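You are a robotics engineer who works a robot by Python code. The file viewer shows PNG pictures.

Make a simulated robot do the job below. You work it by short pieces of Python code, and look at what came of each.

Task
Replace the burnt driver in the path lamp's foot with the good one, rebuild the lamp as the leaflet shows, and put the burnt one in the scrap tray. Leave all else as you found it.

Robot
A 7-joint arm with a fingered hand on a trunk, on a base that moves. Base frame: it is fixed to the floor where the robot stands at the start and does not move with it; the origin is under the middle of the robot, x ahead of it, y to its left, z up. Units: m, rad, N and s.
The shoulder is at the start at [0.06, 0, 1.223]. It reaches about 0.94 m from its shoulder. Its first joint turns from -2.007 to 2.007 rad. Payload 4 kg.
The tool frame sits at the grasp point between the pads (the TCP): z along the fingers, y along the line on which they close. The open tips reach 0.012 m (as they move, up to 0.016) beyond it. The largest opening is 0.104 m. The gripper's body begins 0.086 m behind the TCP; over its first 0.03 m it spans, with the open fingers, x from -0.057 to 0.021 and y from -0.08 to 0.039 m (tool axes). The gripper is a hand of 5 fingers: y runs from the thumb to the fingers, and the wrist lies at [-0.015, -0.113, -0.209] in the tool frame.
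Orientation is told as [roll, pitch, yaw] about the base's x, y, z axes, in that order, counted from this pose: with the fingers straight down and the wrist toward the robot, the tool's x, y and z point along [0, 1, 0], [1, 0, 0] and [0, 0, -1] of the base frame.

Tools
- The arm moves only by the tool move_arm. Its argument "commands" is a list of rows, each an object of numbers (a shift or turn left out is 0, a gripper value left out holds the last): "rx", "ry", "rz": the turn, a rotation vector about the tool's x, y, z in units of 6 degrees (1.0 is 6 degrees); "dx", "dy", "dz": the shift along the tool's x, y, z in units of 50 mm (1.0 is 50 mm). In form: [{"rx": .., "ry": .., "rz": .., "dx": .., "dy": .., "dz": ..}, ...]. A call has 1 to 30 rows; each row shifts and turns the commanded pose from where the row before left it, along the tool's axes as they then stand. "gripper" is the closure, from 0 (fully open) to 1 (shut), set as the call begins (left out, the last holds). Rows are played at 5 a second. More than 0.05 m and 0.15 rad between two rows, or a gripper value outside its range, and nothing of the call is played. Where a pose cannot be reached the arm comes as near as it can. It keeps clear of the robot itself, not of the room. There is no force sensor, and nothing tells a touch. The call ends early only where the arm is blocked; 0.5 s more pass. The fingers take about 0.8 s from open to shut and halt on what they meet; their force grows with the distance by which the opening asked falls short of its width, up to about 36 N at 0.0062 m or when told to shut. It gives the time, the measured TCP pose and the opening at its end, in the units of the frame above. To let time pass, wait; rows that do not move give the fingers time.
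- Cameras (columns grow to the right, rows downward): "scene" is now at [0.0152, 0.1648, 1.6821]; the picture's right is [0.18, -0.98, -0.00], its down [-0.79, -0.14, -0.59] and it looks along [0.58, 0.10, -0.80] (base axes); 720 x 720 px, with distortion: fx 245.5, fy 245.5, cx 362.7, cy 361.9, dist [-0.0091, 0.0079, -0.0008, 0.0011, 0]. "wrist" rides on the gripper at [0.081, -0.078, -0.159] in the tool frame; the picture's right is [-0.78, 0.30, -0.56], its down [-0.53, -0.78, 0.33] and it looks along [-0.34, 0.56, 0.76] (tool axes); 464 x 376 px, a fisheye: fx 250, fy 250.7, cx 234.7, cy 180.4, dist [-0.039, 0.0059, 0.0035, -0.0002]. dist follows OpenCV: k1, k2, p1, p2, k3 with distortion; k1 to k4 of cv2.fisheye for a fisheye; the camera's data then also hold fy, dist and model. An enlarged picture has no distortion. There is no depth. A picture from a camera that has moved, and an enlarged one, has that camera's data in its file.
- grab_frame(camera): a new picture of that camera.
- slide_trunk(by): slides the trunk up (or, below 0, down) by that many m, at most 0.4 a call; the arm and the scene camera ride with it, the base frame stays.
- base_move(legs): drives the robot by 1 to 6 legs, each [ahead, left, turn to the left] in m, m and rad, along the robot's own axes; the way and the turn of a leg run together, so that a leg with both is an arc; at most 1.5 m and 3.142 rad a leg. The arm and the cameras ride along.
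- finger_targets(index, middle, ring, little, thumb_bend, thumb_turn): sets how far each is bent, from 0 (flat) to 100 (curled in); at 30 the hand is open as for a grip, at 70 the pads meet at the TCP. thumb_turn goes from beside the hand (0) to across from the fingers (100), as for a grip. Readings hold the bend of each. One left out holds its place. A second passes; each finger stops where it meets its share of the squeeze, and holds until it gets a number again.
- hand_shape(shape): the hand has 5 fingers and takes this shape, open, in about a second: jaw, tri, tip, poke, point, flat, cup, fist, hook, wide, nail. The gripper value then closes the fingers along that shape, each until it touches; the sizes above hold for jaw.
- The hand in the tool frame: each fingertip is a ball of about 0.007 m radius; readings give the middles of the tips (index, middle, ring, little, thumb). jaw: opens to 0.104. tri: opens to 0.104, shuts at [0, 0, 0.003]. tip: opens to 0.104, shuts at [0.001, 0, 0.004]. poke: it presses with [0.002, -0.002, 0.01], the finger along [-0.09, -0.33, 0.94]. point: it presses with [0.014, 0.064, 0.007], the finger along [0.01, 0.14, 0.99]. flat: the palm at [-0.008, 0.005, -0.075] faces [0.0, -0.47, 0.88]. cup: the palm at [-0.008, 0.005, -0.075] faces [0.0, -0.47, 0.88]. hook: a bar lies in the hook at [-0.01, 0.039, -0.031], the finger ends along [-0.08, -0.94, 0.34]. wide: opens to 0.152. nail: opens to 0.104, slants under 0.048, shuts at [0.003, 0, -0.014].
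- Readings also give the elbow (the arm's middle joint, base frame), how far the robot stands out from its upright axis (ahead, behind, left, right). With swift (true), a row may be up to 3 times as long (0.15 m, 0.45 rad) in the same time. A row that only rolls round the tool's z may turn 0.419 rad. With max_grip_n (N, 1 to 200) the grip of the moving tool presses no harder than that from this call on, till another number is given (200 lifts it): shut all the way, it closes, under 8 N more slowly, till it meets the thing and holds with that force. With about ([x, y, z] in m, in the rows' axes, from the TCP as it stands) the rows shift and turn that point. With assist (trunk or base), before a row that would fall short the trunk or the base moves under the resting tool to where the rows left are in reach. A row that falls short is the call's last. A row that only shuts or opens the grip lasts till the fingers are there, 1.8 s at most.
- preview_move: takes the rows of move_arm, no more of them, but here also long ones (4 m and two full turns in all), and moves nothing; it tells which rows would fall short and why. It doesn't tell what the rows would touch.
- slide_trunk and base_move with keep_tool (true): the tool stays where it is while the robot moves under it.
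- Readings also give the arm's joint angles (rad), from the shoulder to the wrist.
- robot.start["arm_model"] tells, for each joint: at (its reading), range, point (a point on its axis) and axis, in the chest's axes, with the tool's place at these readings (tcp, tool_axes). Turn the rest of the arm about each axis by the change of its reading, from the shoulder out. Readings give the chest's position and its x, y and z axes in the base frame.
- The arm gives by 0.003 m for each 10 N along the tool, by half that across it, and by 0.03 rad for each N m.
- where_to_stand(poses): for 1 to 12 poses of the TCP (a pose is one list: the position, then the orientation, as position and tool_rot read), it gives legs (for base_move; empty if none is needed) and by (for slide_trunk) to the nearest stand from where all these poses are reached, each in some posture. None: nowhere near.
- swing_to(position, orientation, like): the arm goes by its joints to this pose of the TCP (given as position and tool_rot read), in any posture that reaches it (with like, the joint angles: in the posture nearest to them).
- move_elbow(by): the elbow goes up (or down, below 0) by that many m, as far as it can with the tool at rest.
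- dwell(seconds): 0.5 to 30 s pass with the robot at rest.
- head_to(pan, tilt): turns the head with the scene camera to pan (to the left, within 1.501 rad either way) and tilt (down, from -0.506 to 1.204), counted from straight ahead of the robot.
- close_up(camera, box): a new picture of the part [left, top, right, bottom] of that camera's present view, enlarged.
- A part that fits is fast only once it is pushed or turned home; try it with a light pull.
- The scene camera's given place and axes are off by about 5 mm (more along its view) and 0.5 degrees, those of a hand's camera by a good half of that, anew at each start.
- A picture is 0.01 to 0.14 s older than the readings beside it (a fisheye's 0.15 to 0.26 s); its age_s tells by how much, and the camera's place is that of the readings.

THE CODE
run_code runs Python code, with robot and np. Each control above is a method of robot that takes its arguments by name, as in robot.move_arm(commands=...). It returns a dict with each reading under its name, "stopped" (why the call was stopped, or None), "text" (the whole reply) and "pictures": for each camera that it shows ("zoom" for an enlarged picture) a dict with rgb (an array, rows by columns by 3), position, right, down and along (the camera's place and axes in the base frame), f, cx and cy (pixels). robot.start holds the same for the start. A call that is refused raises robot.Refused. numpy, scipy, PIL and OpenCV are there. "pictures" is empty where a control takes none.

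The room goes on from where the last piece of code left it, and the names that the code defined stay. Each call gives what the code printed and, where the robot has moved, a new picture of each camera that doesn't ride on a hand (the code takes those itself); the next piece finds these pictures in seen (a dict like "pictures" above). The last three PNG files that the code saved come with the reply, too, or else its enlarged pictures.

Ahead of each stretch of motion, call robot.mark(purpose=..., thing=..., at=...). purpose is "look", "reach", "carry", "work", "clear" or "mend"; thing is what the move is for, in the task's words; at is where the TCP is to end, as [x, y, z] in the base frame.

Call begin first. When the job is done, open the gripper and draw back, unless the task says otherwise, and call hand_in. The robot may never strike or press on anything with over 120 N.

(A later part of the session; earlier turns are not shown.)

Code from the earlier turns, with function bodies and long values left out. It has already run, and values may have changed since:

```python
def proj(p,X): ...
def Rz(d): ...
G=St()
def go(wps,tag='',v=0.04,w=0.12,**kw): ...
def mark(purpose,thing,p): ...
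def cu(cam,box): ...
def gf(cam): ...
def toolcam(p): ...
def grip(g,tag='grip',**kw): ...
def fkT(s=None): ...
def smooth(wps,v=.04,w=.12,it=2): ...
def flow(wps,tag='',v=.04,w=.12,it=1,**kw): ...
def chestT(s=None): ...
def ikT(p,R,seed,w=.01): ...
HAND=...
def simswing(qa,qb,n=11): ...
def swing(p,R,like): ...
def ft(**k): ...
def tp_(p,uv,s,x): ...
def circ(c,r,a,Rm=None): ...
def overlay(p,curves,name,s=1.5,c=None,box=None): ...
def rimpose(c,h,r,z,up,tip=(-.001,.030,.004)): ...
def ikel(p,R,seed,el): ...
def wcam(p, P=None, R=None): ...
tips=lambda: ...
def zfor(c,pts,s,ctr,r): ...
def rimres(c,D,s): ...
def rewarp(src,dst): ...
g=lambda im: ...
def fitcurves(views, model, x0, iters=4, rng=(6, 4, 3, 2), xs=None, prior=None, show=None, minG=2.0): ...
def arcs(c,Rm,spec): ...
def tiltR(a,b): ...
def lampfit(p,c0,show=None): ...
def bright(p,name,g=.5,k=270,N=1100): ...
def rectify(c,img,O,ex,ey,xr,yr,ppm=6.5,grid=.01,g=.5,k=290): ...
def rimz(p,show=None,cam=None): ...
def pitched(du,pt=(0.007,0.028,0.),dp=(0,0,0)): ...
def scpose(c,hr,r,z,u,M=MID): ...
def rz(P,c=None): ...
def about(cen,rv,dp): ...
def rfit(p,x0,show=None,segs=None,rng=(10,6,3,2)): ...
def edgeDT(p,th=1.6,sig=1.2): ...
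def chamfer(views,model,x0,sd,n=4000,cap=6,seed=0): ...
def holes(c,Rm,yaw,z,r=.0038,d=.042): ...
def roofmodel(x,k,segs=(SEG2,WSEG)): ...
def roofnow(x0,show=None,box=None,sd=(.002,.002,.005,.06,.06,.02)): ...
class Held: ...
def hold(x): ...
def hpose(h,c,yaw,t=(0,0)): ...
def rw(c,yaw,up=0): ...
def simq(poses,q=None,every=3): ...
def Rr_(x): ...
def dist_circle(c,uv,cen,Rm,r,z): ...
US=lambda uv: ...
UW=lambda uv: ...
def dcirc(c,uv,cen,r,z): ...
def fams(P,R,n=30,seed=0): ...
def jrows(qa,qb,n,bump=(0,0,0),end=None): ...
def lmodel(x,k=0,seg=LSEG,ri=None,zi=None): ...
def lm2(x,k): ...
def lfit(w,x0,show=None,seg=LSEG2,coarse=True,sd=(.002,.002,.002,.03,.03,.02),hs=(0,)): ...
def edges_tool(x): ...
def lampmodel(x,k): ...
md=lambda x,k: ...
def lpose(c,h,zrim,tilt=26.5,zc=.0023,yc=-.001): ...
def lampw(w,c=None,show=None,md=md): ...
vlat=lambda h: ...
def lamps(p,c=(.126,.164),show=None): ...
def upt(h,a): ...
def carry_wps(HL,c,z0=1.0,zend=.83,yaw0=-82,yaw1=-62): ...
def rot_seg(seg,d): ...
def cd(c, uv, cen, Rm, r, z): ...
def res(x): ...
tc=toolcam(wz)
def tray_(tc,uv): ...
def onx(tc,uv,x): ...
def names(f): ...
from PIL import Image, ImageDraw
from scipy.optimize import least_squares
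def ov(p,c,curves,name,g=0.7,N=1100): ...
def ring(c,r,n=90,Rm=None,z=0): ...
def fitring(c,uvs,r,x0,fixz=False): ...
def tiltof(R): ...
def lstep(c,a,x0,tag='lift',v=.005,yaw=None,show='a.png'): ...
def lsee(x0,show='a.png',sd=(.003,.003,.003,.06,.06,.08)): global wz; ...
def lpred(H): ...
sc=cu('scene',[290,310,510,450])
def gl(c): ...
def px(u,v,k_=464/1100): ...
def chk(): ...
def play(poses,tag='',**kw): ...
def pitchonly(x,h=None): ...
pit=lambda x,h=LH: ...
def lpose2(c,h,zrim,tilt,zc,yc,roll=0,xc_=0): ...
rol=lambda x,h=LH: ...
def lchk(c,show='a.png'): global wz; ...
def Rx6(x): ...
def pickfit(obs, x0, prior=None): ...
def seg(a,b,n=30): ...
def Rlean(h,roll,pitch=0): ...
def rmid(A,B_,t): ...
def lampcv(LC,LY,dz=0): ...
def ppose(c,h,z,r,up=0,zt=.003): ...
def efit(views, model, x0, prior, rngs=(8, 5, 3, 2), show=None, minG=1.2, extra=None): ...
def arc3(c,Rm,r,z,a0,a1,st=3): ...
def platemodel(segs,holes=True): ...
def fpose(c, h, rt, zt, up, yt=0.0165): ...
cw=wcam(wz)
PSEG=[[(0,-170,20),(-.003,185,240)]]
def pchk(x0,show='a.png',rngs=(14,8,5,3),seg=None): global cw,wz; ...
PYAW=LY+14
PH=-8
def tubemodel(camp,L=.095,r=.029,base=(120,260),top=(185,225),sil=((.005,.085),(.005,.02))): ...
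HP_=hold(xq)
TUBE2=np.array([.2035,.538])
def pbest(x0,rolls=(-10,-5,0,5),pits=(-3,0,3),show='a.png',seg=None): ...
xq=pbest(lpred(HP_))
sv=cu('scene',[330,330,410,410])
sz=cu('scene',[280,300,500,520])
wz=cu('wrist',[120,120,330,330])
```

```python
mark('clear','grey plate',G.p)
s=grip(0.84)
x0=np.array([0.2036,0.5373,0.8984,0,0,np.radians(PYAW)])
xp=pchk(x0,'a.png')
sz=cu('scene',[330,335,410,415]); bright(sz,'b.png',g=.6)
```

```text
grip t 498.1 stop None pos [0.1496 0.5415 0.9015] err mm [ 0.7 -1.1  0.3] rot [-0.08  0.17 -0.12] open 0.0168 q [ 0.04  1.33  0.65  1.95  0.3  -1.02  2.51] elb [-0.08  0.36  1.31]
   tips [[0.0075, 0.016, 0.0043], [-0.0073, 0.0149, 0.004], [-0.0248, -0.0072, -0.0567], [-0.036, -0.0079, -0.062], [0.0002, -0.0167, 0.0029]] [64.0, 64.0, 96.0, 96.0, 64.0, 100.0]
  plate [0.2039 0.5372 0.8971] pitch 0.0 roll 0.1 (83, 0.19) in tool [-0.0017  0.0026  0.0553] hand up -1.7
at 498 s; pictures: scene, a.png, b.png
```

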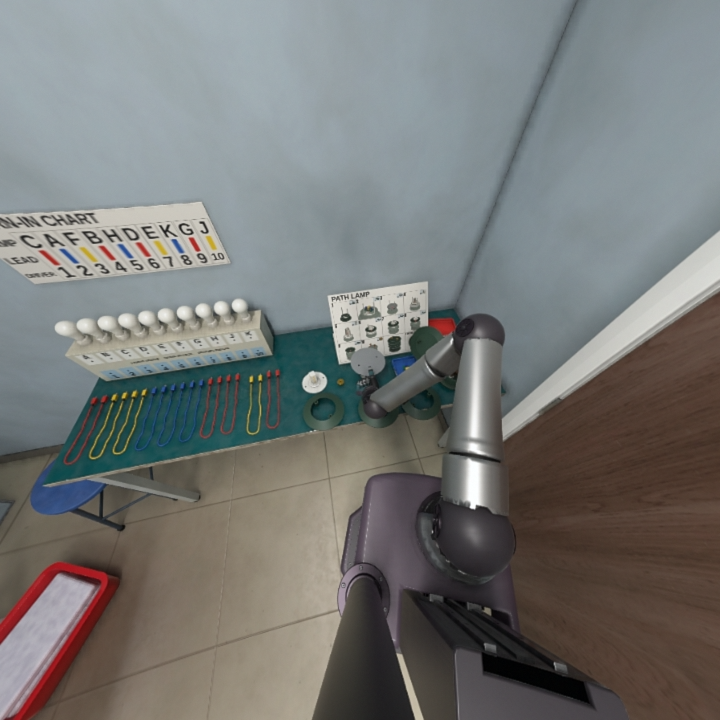

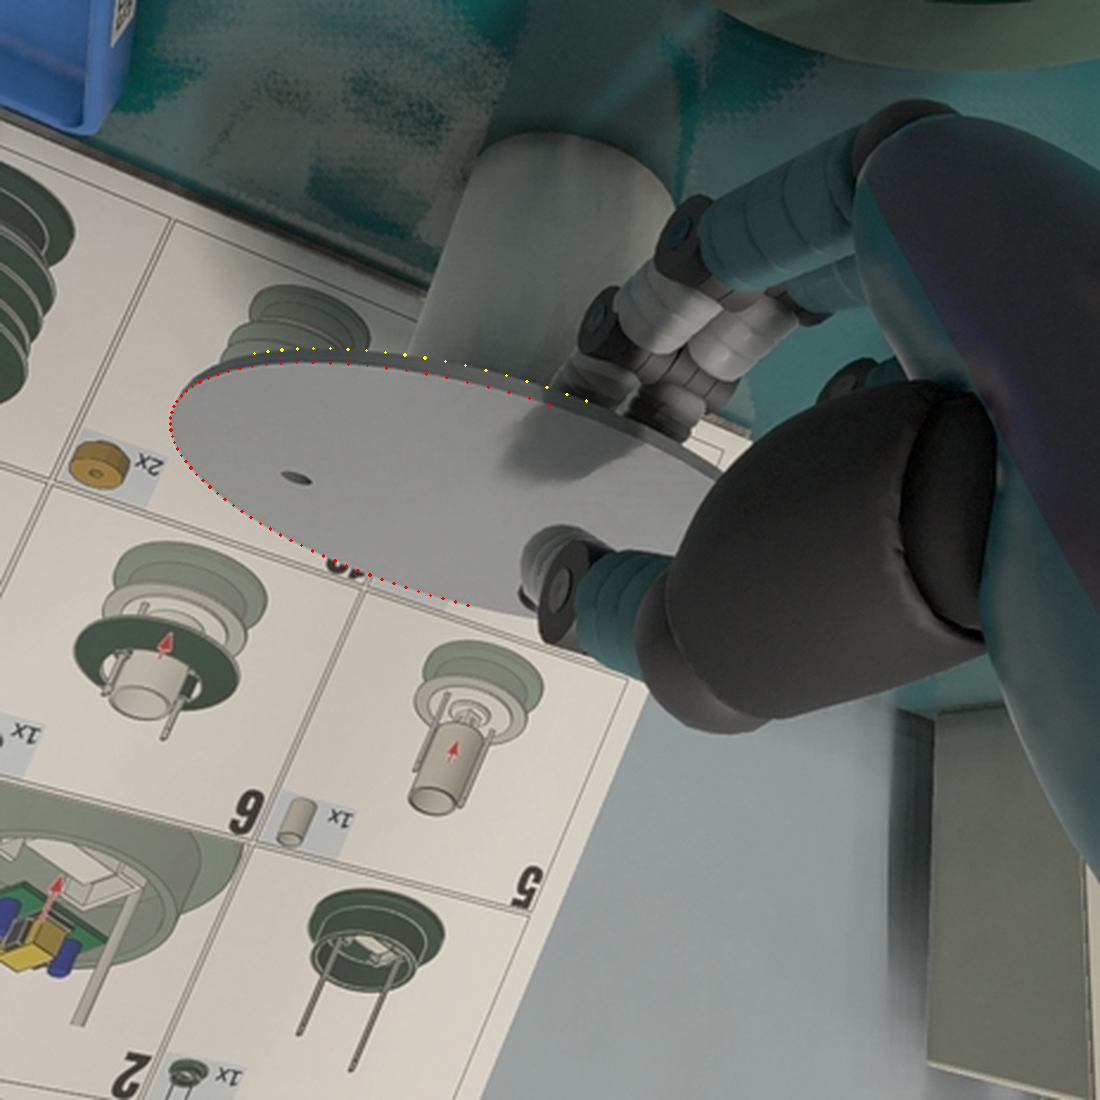

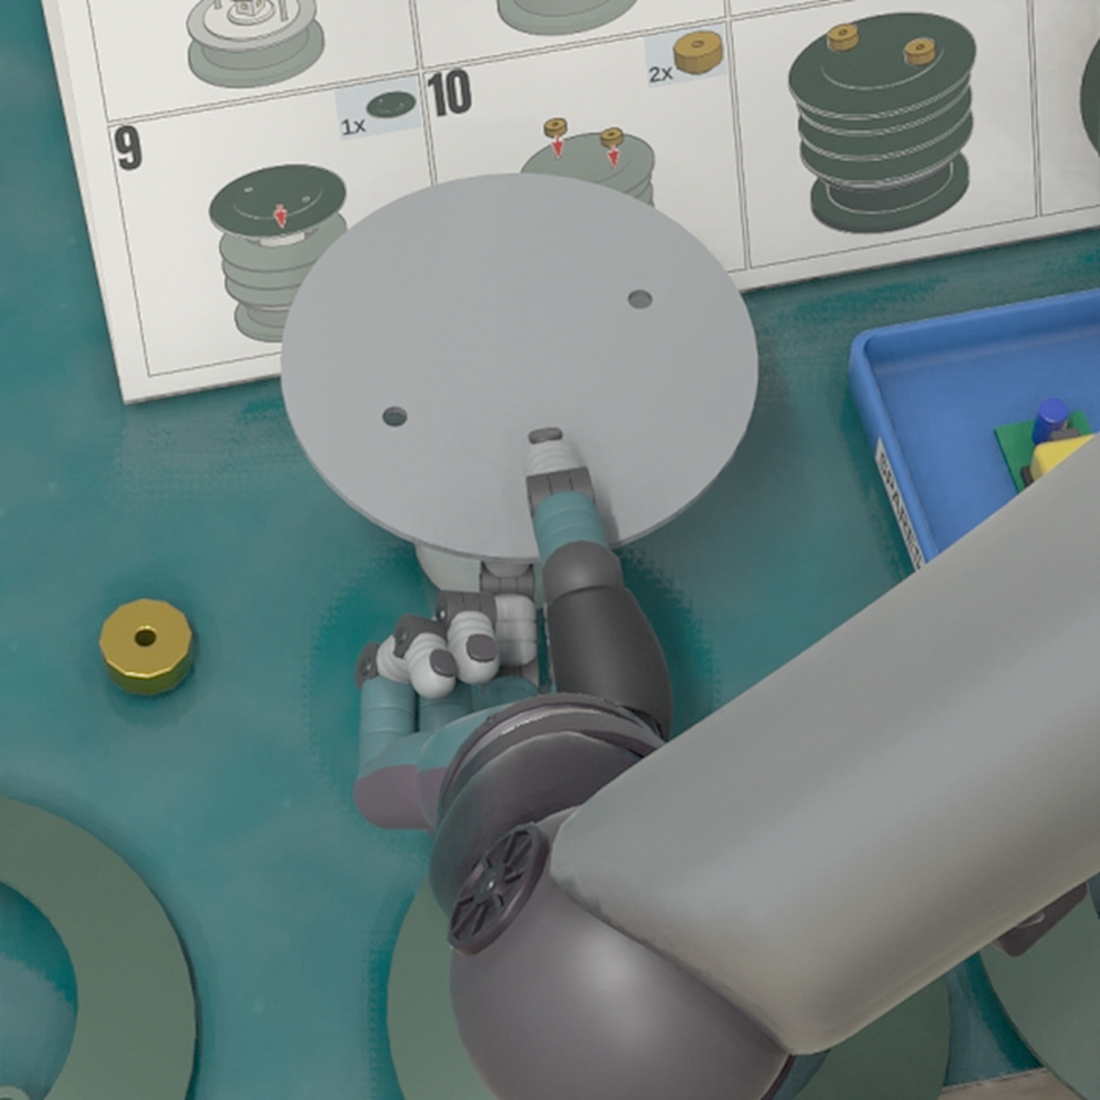

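```python
PLATE_P,PLATE_R,PLATE_X=G.p.copy(),G.R.copy(),xp.copy(); PLATE_Q=np.array(G.s['joint angles'])
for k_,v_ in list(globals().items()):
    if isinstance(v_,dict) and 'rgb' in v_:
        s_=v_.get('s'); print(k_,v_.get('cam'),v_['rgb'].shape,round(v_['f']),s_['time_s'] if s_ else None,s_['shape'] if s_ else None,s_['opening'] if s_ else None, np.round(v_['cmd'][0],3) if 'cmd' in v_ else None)
print(HAND)
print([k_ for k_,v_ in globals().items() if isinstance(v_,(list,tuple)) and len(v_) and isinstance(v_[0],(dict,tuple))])
```

```text
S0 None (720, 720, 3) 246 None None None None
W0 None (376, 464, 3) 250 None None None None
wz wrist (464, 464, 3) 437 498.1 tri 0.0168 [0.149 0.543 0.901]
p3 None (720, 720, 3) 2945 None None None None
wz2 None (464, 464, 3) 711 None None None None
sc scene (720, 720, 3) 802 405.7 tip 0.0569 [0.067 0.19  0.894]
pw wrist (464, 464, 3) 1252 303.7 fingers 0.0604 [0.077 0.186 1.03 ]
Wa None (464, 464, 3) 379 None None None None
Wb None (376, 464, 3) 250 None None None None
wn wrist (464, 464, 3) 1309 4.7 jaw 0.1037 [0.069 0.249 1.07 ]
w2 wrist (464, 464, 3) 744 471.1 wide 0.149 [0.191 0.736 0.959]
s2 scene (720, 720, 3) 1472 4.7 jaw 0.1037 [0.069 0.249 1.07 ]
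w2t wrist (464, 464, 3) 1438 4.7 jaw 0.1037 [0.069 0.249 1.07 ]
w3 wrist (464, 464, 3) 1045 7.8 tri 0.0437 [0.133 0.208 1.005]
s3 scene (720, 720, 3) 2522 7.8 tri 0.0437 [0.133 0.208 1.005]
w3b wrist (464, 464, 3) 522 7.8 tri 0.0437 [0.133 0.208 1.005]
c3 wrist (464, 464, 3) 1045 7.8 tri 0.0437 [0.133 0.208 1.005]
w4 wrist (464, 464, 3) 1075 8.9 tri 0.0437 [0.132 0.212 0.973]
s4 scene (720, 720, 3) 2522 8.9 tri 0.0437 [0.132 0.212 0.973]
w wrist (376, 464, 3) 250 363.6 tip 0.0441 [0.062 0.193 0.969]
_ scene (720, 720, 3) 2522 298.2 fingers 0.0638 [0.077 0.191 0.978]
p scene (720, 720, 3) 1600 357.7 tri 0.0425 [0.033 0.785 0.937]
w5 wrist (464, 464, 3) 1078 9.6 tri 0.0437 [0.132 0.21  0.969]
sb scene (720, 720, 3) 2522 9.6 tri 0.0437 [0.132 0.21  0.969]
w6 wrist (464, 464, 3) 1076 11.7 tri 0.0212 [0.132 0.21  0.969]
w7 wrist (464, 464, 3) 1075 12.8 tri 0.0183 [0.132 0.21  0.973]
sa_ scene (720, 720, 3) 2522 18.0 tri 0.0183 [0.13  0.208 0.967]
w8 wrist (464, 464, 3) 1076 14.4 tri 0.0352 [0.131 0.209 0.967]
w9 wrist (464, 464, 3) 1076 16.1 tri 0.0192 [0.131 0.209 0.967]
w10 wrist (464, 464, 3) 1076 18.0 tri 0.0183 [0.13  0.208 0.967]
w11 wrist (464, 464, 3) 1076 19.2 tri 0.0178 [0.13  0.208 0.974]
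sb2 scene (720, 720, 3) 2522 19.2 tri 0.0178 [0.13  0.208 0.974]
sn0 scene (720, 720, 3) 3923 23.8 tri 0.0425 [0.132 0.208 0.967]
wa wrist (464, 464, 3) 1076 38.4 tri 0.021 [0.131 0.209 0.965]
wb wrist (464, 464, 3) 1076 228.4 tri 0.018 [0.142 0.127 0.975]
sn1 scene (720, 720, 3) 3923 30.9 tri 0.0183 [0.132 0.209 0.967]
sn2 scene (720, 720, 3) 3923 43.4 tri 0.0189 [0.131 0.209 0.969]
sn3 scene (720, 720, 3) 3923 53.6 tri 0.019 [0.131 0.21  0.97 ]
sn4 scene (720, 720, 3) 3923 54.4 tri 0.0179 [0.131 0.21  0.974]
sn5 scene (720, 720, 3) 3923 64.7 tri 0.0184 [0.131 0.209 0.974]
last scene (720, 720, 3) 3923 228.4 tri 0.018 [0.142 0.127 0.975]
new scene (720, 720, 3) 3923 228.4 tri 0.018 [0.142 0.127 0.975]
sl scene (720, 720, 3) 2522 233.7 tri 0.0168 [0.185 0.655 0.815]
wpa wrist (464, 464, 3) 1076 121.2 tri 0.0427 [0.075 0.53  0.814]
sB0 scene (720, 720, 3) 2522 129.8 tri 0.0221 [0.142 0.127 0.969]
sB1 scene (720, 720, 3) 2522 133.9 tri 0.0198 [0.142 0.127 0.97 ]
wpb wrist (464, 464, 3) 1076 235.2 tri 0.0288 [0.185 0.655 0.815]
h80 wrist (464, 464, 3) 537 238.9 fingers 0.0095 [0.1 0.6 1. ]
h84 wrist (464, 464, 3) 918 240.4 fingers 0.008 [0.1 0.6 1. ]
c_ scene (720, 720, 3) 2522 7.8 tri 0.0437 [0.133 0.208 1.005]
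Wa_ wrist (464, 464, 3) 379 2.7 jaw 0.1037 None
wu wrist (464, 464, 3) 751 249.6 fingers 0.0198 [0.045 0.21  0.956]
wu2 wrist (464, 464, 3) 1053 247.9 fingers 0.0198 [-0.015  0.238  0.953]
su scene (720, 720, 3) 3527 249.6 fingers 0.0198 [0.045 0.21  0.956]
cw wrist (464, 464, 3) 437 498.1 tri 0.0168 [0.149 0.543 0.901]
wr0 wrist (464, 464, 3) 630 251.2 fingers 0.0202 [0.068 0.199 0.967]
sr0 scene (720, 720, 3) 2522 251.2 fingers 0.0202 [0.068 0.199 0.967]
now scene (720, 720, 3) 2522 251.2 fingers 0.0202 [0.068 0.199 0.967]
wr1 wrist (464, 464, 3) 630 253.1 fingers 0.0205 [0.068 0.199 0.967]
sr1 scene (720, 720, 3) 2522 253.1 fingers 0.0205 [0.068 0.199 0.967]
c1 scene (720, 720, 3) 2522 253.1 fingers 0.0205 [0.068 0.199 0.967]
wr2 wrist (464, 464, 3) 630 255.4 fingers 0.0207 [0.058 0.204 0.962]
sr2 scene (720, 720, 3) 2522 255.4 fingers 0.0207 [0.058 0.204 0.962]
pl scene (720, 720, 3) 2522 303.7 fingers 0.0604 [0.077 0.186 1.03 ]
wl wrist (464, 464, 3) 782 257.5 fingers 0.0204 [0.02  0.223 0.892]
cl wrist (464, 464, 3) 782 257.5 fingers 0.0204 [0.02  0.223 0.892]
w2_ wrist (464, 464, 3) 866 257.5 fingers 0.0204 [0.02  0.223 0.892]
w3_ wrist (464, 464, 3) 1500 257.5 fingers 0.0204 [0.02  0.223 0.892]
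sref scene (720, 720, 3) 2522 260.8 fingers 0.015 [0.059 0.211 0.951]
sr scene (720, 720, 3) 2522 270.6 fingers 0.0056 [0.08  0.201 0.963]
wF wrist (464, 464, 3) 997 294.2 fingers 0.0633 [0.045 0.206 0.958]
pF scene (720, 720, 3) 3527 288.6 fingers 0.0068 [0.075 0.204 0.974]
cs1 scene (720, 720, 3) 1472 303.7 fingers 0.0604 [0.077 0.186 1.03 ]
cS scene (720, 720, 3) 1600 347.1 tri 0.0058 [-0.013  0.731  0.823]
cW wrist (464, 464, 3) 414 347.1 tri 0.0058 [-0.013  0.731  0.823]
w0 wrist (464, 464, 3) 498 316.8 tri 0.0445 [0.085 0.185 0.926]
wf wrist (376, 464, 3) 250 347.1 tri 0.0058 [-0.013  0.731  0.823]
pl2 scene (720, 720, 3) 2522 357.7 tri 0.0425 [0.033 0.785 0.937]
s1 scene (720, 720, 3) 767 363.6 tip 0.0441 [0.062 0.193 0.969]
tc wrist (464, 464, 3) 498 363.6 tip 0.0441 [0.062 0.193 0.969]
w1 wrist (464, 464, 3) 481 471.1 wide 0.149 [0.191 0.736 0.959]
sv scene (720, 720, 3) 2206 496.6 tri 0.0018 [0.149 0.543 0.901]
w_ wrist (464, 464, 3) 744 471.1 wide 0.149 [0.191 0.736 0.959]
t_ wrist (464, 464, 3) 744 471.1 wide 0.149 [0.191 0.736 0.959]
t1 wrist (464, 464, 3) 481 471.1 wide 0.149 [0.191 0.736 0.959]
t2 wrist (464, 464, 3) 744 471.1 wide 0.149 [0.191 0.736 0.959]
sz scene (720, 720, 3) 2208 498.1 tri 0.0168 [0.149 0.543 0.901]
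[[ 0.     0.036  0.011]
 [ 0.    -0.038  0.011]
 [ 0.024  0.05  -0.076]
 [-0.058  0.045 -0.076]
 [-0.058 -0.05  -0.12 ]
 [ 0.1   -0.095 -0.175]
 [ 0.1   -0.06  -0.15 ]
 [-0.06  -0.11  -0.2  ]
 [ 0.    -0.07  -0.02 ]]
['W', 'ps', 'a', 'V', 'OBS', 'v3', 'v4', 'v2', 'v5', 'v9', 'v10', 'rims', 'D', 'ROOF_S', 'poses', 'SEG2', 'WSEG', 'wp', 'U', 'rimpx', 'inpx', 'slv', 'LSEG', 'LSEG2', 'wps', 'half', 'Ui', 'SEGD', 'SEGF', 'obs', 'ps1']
at 498 s; pictures: none, as the robot has not moved
```

```python
a=cu('scene',[354,296,382,324]); bright(a,'a.png',g=.8)
b=cu('wrist',[95,255,185,345]); bright(b,'b.png',g=.8)
bright(sv,'c.png',g=.6)
```

```text
at 498 s; pictures: a.png, b.png, c.png
```

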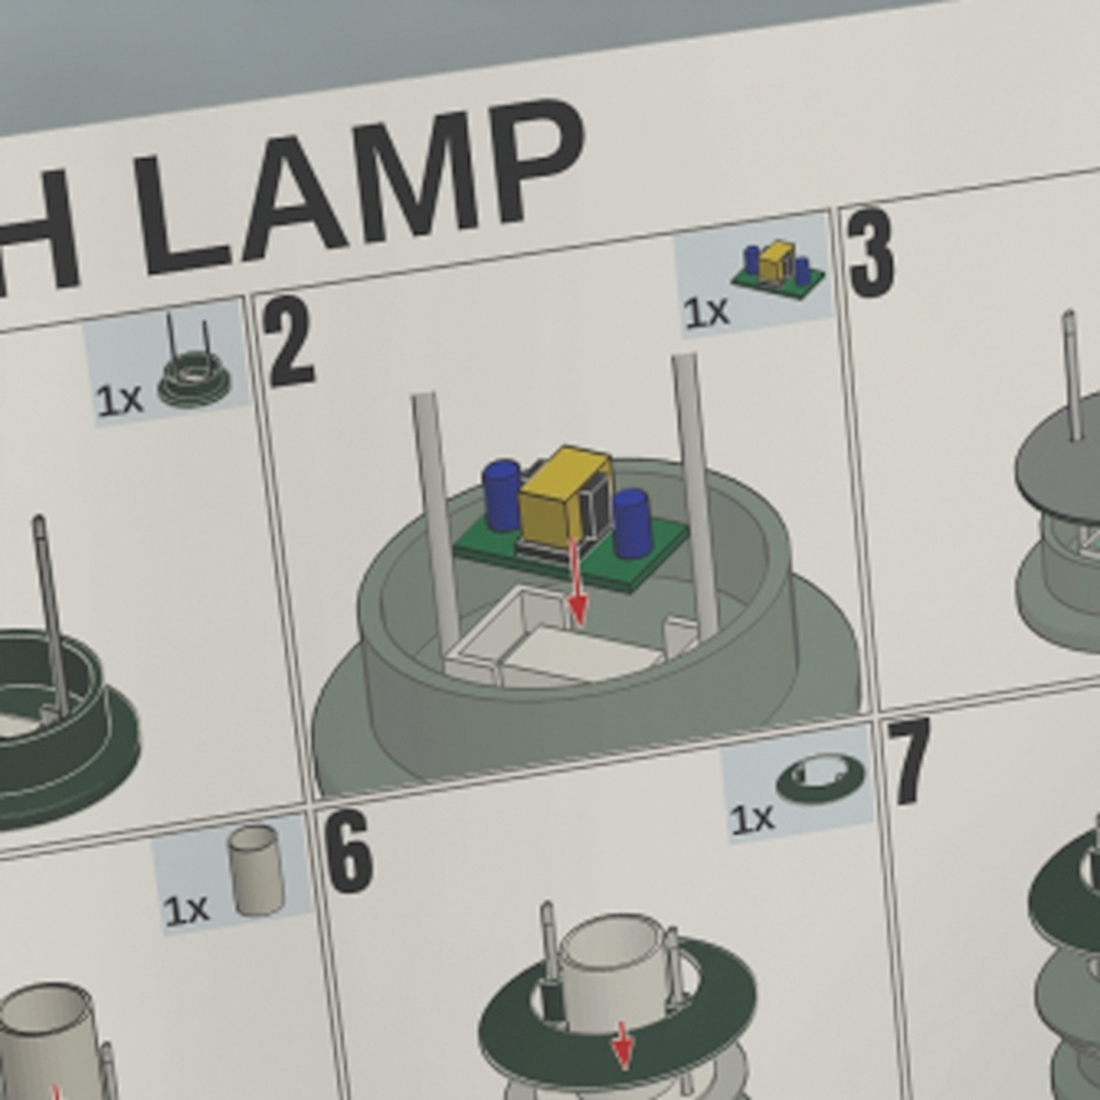

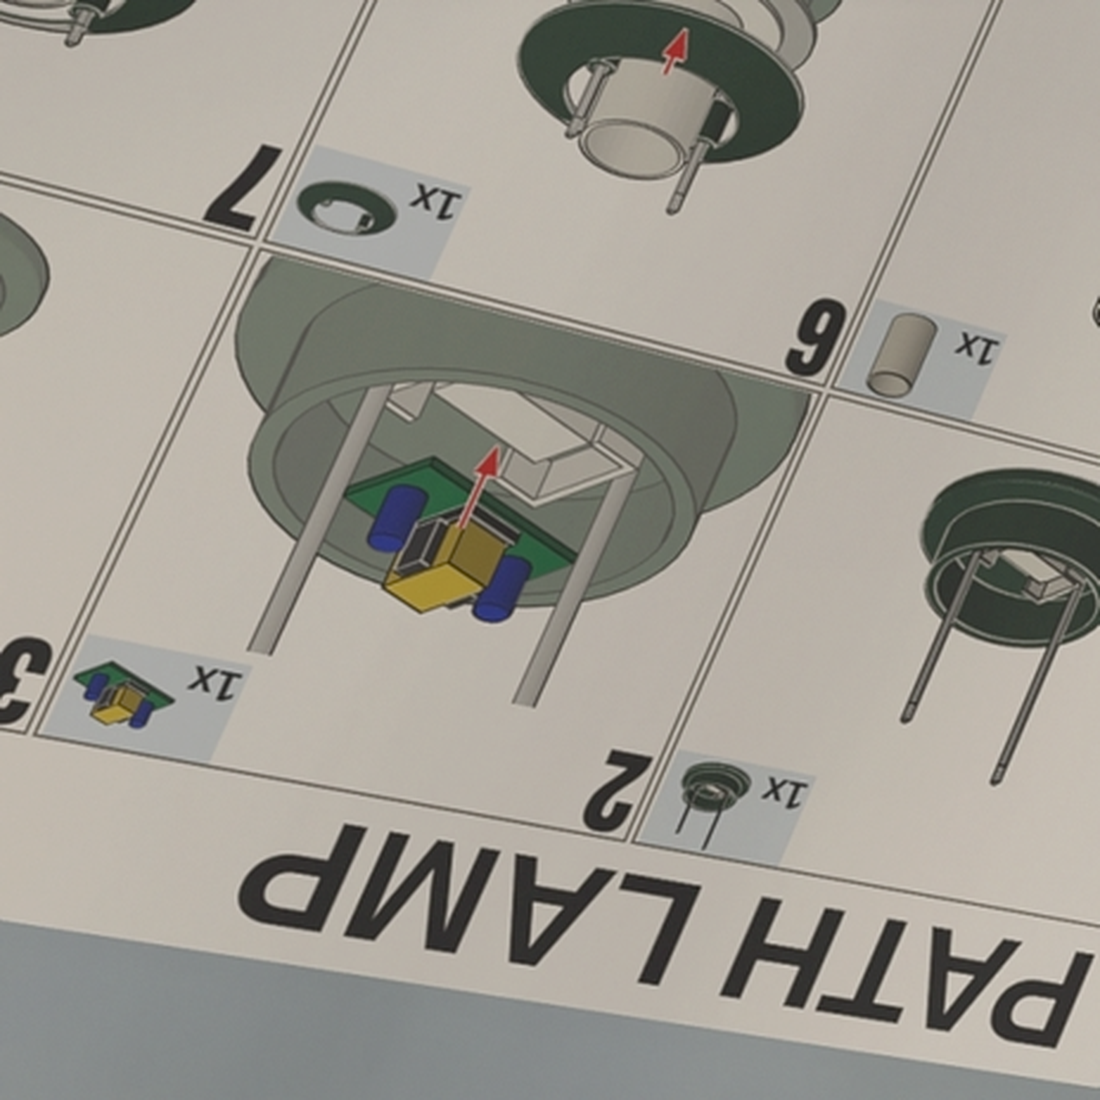

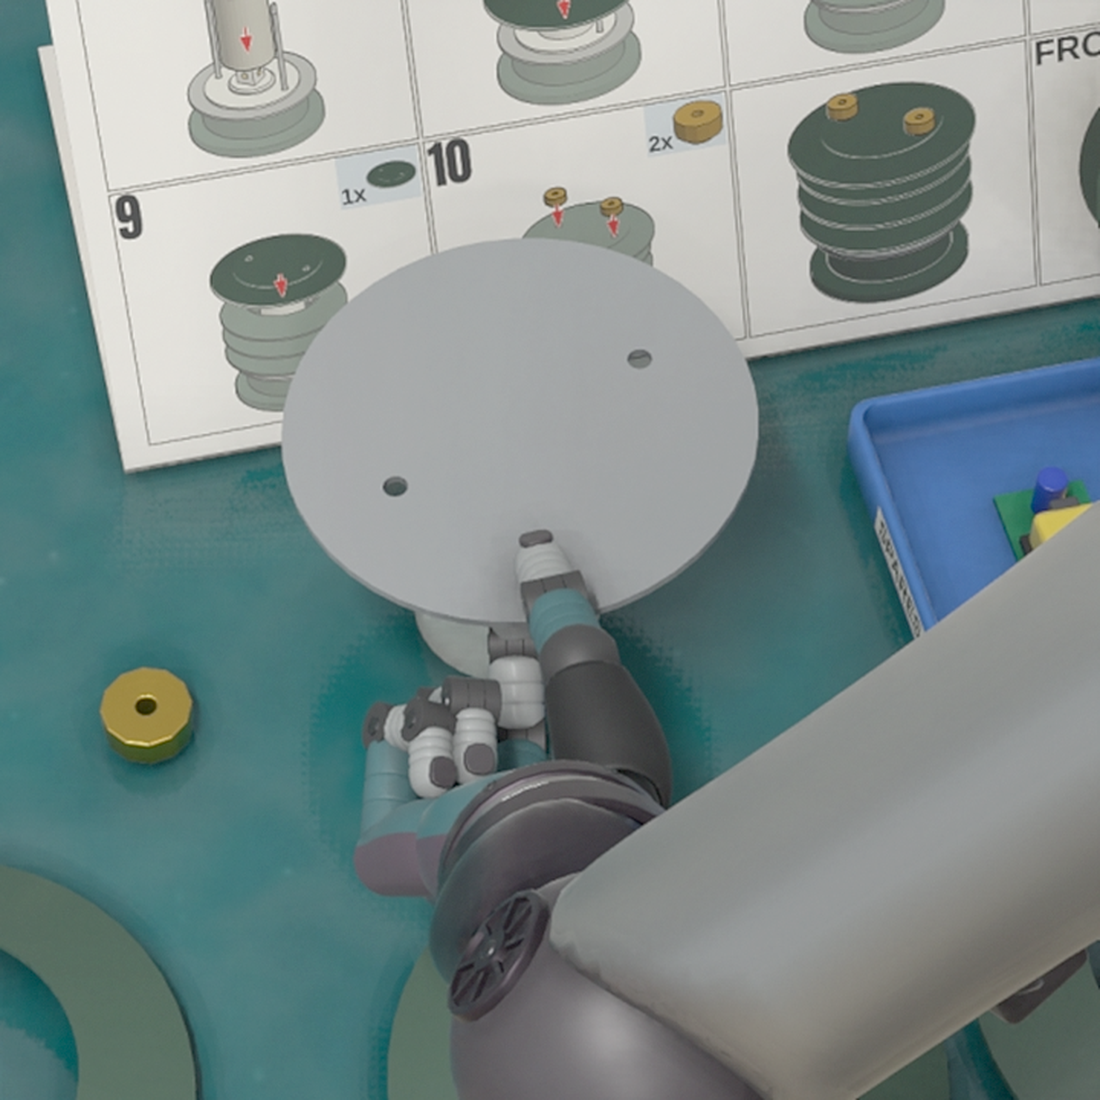

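```python
wf=gf('wrist')
im=Image.fromarray(np.clip((wf['rgb']/255.)**.55*270,0,255).astype(np.uint8)).resize((1392,1128),Image.LANCZOS); im.save('a.png')
bright(tc,'b.png',g=.55)
bright(sc,'c.png',g=.6)
print(tc['s']['fingertips'],tc['s']['bend'])
```

```text
[[0.0002, 0.0285, 0.0045], [-0.0091, -0.0041, -0.047], [-0.025, -0.0067, -0.0551], [-0.0373, -0.0076, -0.0618], [0.0004, -0.0305, 0.0034]] [53.0, 93.0, 95.0, 97.0, 53.0, 100.0]
at 498 s; pictures: a.png, b.png, c.png
```

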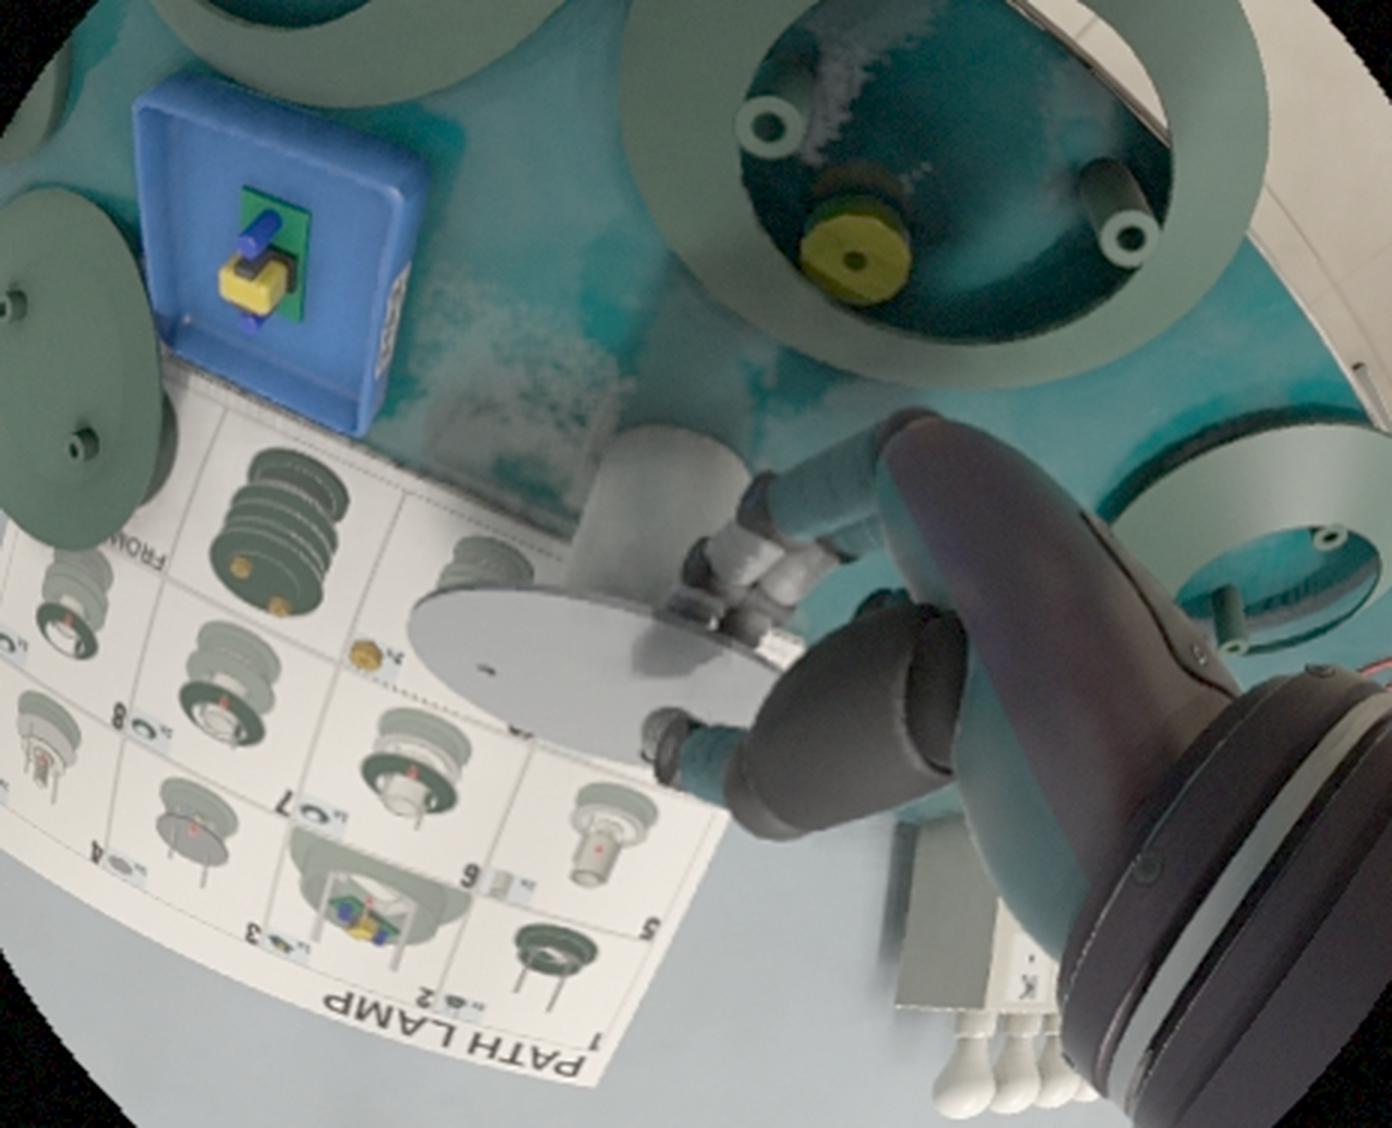

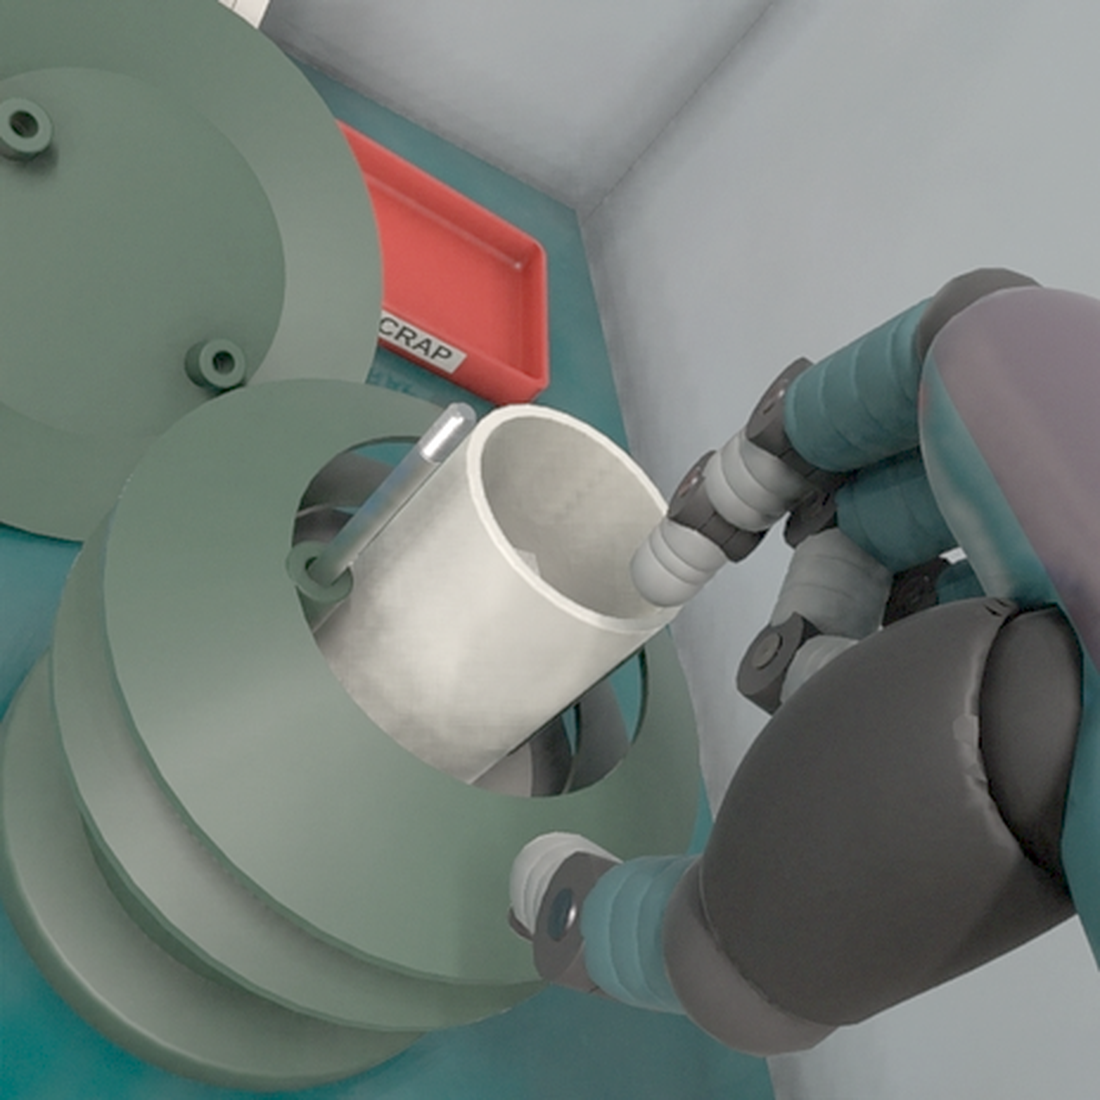

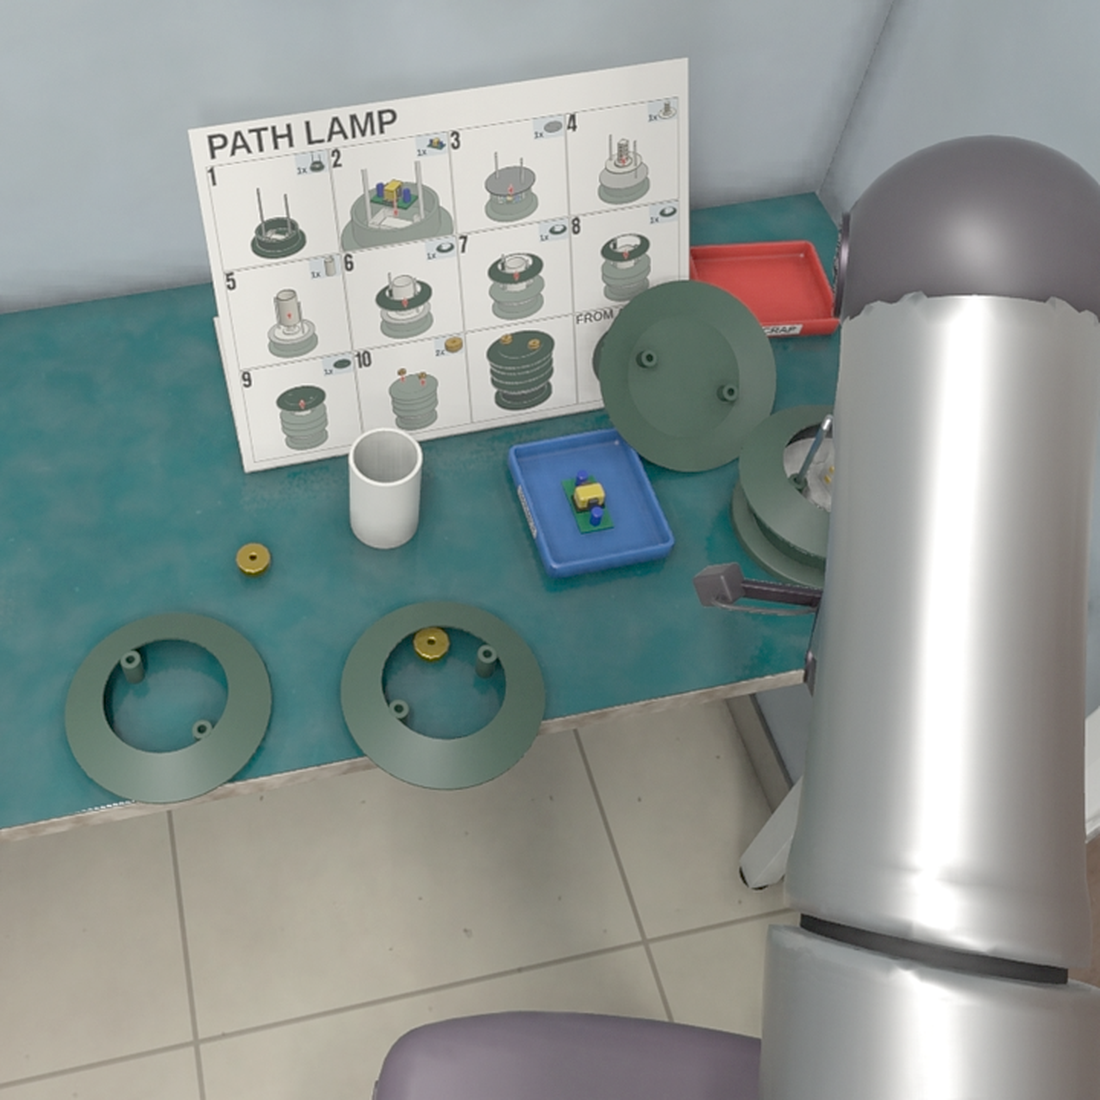

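```python
tcc=toolcam(tc)
for nm,uv,x in [('iPIP',(773,405),.012),('iDIP',(693,488),.009),('iMCPtop',(985,272),.012),('mPIP',(817,510),-.003),('mDIP',(768,650),-.003),('rPIP',(915,590),-.020),('tIP',(563,913),.007),('tMCP',(735,965),.0),('itip',(668,567),.0),('ttip',(552,880),.0)]:
    print(nm,np.round(onx(tcc,px(*uv),x),4))
tf_=toolcam(wf)
for uv in [(880,460),(890,560),(965,620),(950,770),(990,890),(1060,960),(940,425),(1000,450),(1090,510),(1180,600),(1240,690),(1130,830)]:
    print(uv,[np.round(onx(tf_,((uv[0]+.5)/3-.5,(uv[1]+.5)/3-.5),x),3) for x in (.015,.021)])
dz_=cu('wrist',[55,50,125,120]); bright(dz_,'a.png',g=.6)
```

```text
iPIP [ 0.012   0.0386 -0.0366]
iDIP [ 0.009   0.0339 -0.014 ]
iMCPtop [ 0.012   0.0397 -0.0785]
mPIP [-0.003   0.0294 -0.0334]
mDIP [-0.003   0.0045 -0.0308]
rPIP [-0.02    0.0227 -0.0397]
tIP [ 0.007  -0.0383 -0.0156]
tMCP [ 0.     -0.0431 -0.0463]
itip [0.     0.0292 0.0031]
ttip [ 0.     -0.029   0.0051]
(880, 460) [array([ 0.015,  0.025, -0.073]), array([ 0.021,  0.015, -0.081])]
(890, 560) [array([ 0.015, -0.003, -0.082]), array([ 0.021, -0.01 , -0.089])]
(965, 620) [array([ 0.015, -0.02 , -0.099]), array([ 0.021, -0.025, -0.105])]
(950, 770) [array([ 0.015, -0.042, -0.1  ]), array([ 0.021, -0.045, -0.105])]
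(990, 890) [array([ 0.015, -0.055, -0.107]), array([ 0.021, -0.057, -0.112])]
(1060, 960) [array([ 0.015, -0.061, -0.115]), array([ 0.021, -0.063, -0.119])]
(940, 425) [array([ 0.015,  0.025, -0.088]), array([ 0.021,  0.016, -0.094])]
(1000, 450) [array([ 0.015,  0.01 , -0.102]), array([ 0.021,  0.002, -0.107])]
(1090, 510) [array([ 0.015, -0.009, -0.117]), array([ 0.021, -0.015, -0.121])]
(1180, 600) [array([ 0.015, -0.026, -0.127]), array([ 0.021, -0.031, -0.13 ])]
(1240, 690) [array([ 0.015, -0.037, -0.131]), array([ 0.021, -0.041, -0.134])]
(1130, 830) [array([ 0.015, -0.05 , -0.121]), array([ 0.021, -0.052, -0.125])]
at 498 s; pictures: a.png
```

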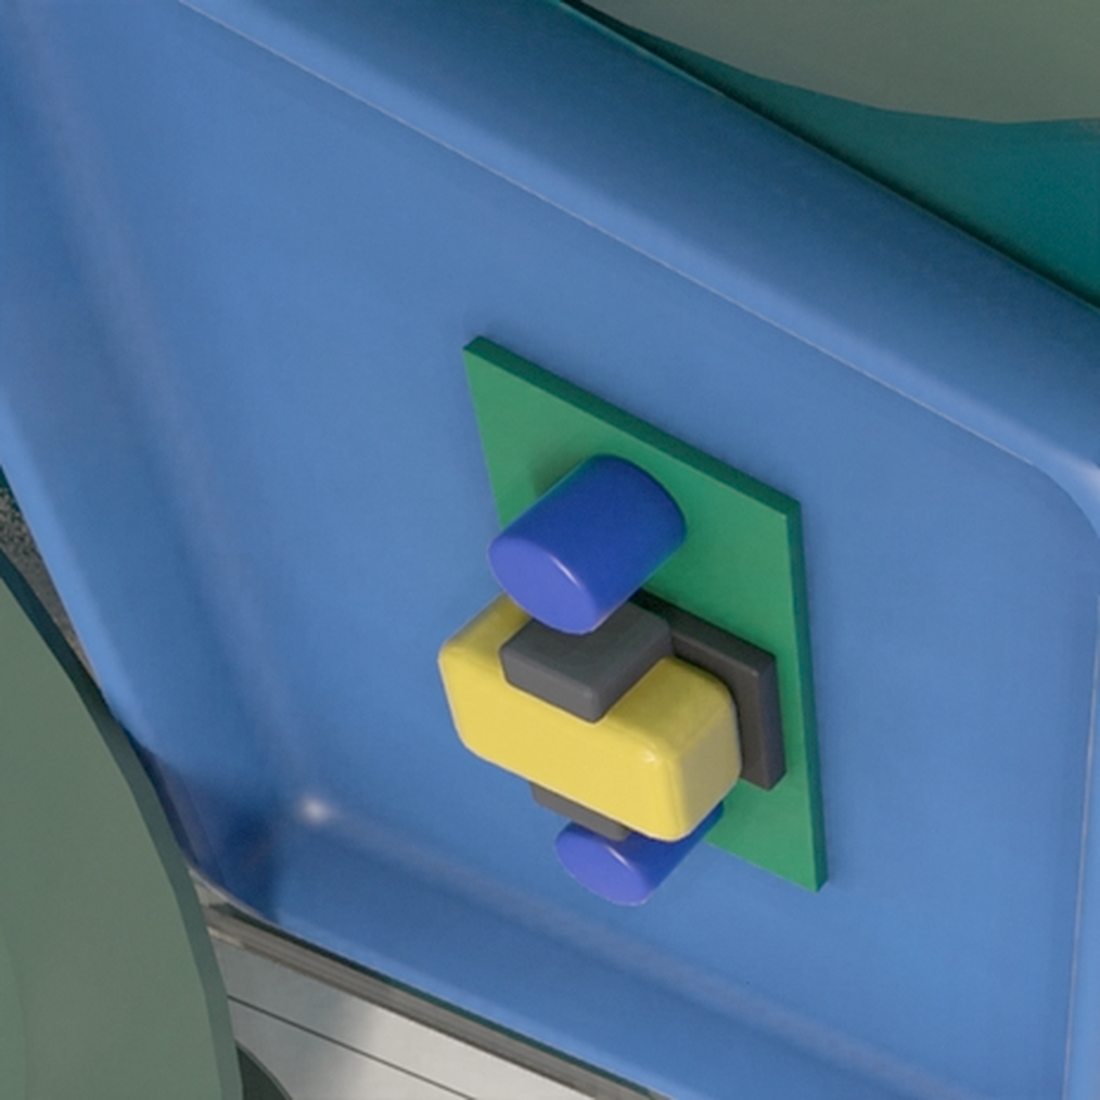

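```python
cd=wcam(dz_)
def drvpts(x):
    cx,cy,z,yaw,L,W,t,tl,tw,th,co,ch=x
    R=Rz(np.degrees(yaw)); f=lambda a,b,c:np.array([cx,cy,z])+R@np.array([a,b,c])
    return [f(-L/2,-W/2,0),f(-L/2,W/2,0),f(L/2,W/2,0),f(-L/2,-W/2,-t),f(-L/2,W/2,-t),f(L/2,W/2,-t),f(-co,0,ch),f(co,0,ch),f(-co,0,0),
            f(-tl/2,-tw/2,th),f(-tl/2,tw/2,th),f(tl/2,tw/2,th),f(tl/2,-tw/2,th)]
pk=[(464,350),(786,515),(817,891),(481,336),(800,503),(827,880),(540,585),(603,866),(632,502),(432,655),(652,758),(675,848),(457,745)]
pk=np.array([px(*p_) for p_ in pk])
x0=np.array([.18,.36,.811,0,.055,.029,.003,.014,.024,.02,.019,.016])
o=least_squares(lambda x:np.r_[(proj(cd,drvpts(x))-pk).ravel(),(x[2]-x[6]-.8065)*1e4],x0,x_scale=.01)
print(np.round(o.x,4),np.round(np.degrees(o.x[3]),1),np.abs(o.fun).max())
DRV=o.x.copy()
def drvcv(c,yawdeg,x=None,Rm=None):
    cx,cy,z,yaw,L,W,t,tl,tw,th,co,ch=DRV if x is None else x
    R=Rz(yawdeg) if Rm is None else Rm; f=lambda a,b,c_:np.array(c)+R@np.array([a,b,c_])
    rect=lambda l,w,h:np.vstack([seg(f(a*l/2,b*w/2,h),f(a2*l/2,b2*w/2,h),10) for (a,b),(a2,b2) in zip([(1,1),(1,-1),(-1,-1),(-1,1)],[(1,-1),(-1,-1),(-1,1),(1,1)])])
    return [rect(L,W,0),rect(tl,tw,th),np.vstack([ring(f(sg*co,0,ch),.0048,16,R) for sg in(-1,1)])]
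ov(dz_,cd,drvcv(DRV[:3],np.degrees(DRV[3])),'a.png')
```

```text
[0.1787 0.3644 0.8091 0.0071 0.055  0.0294 0.0026 0.0128 0.021  0.0186
 0.0197 0.0155] 0.4 2.1335204792500235
at 498 s; pictures: a.png
```

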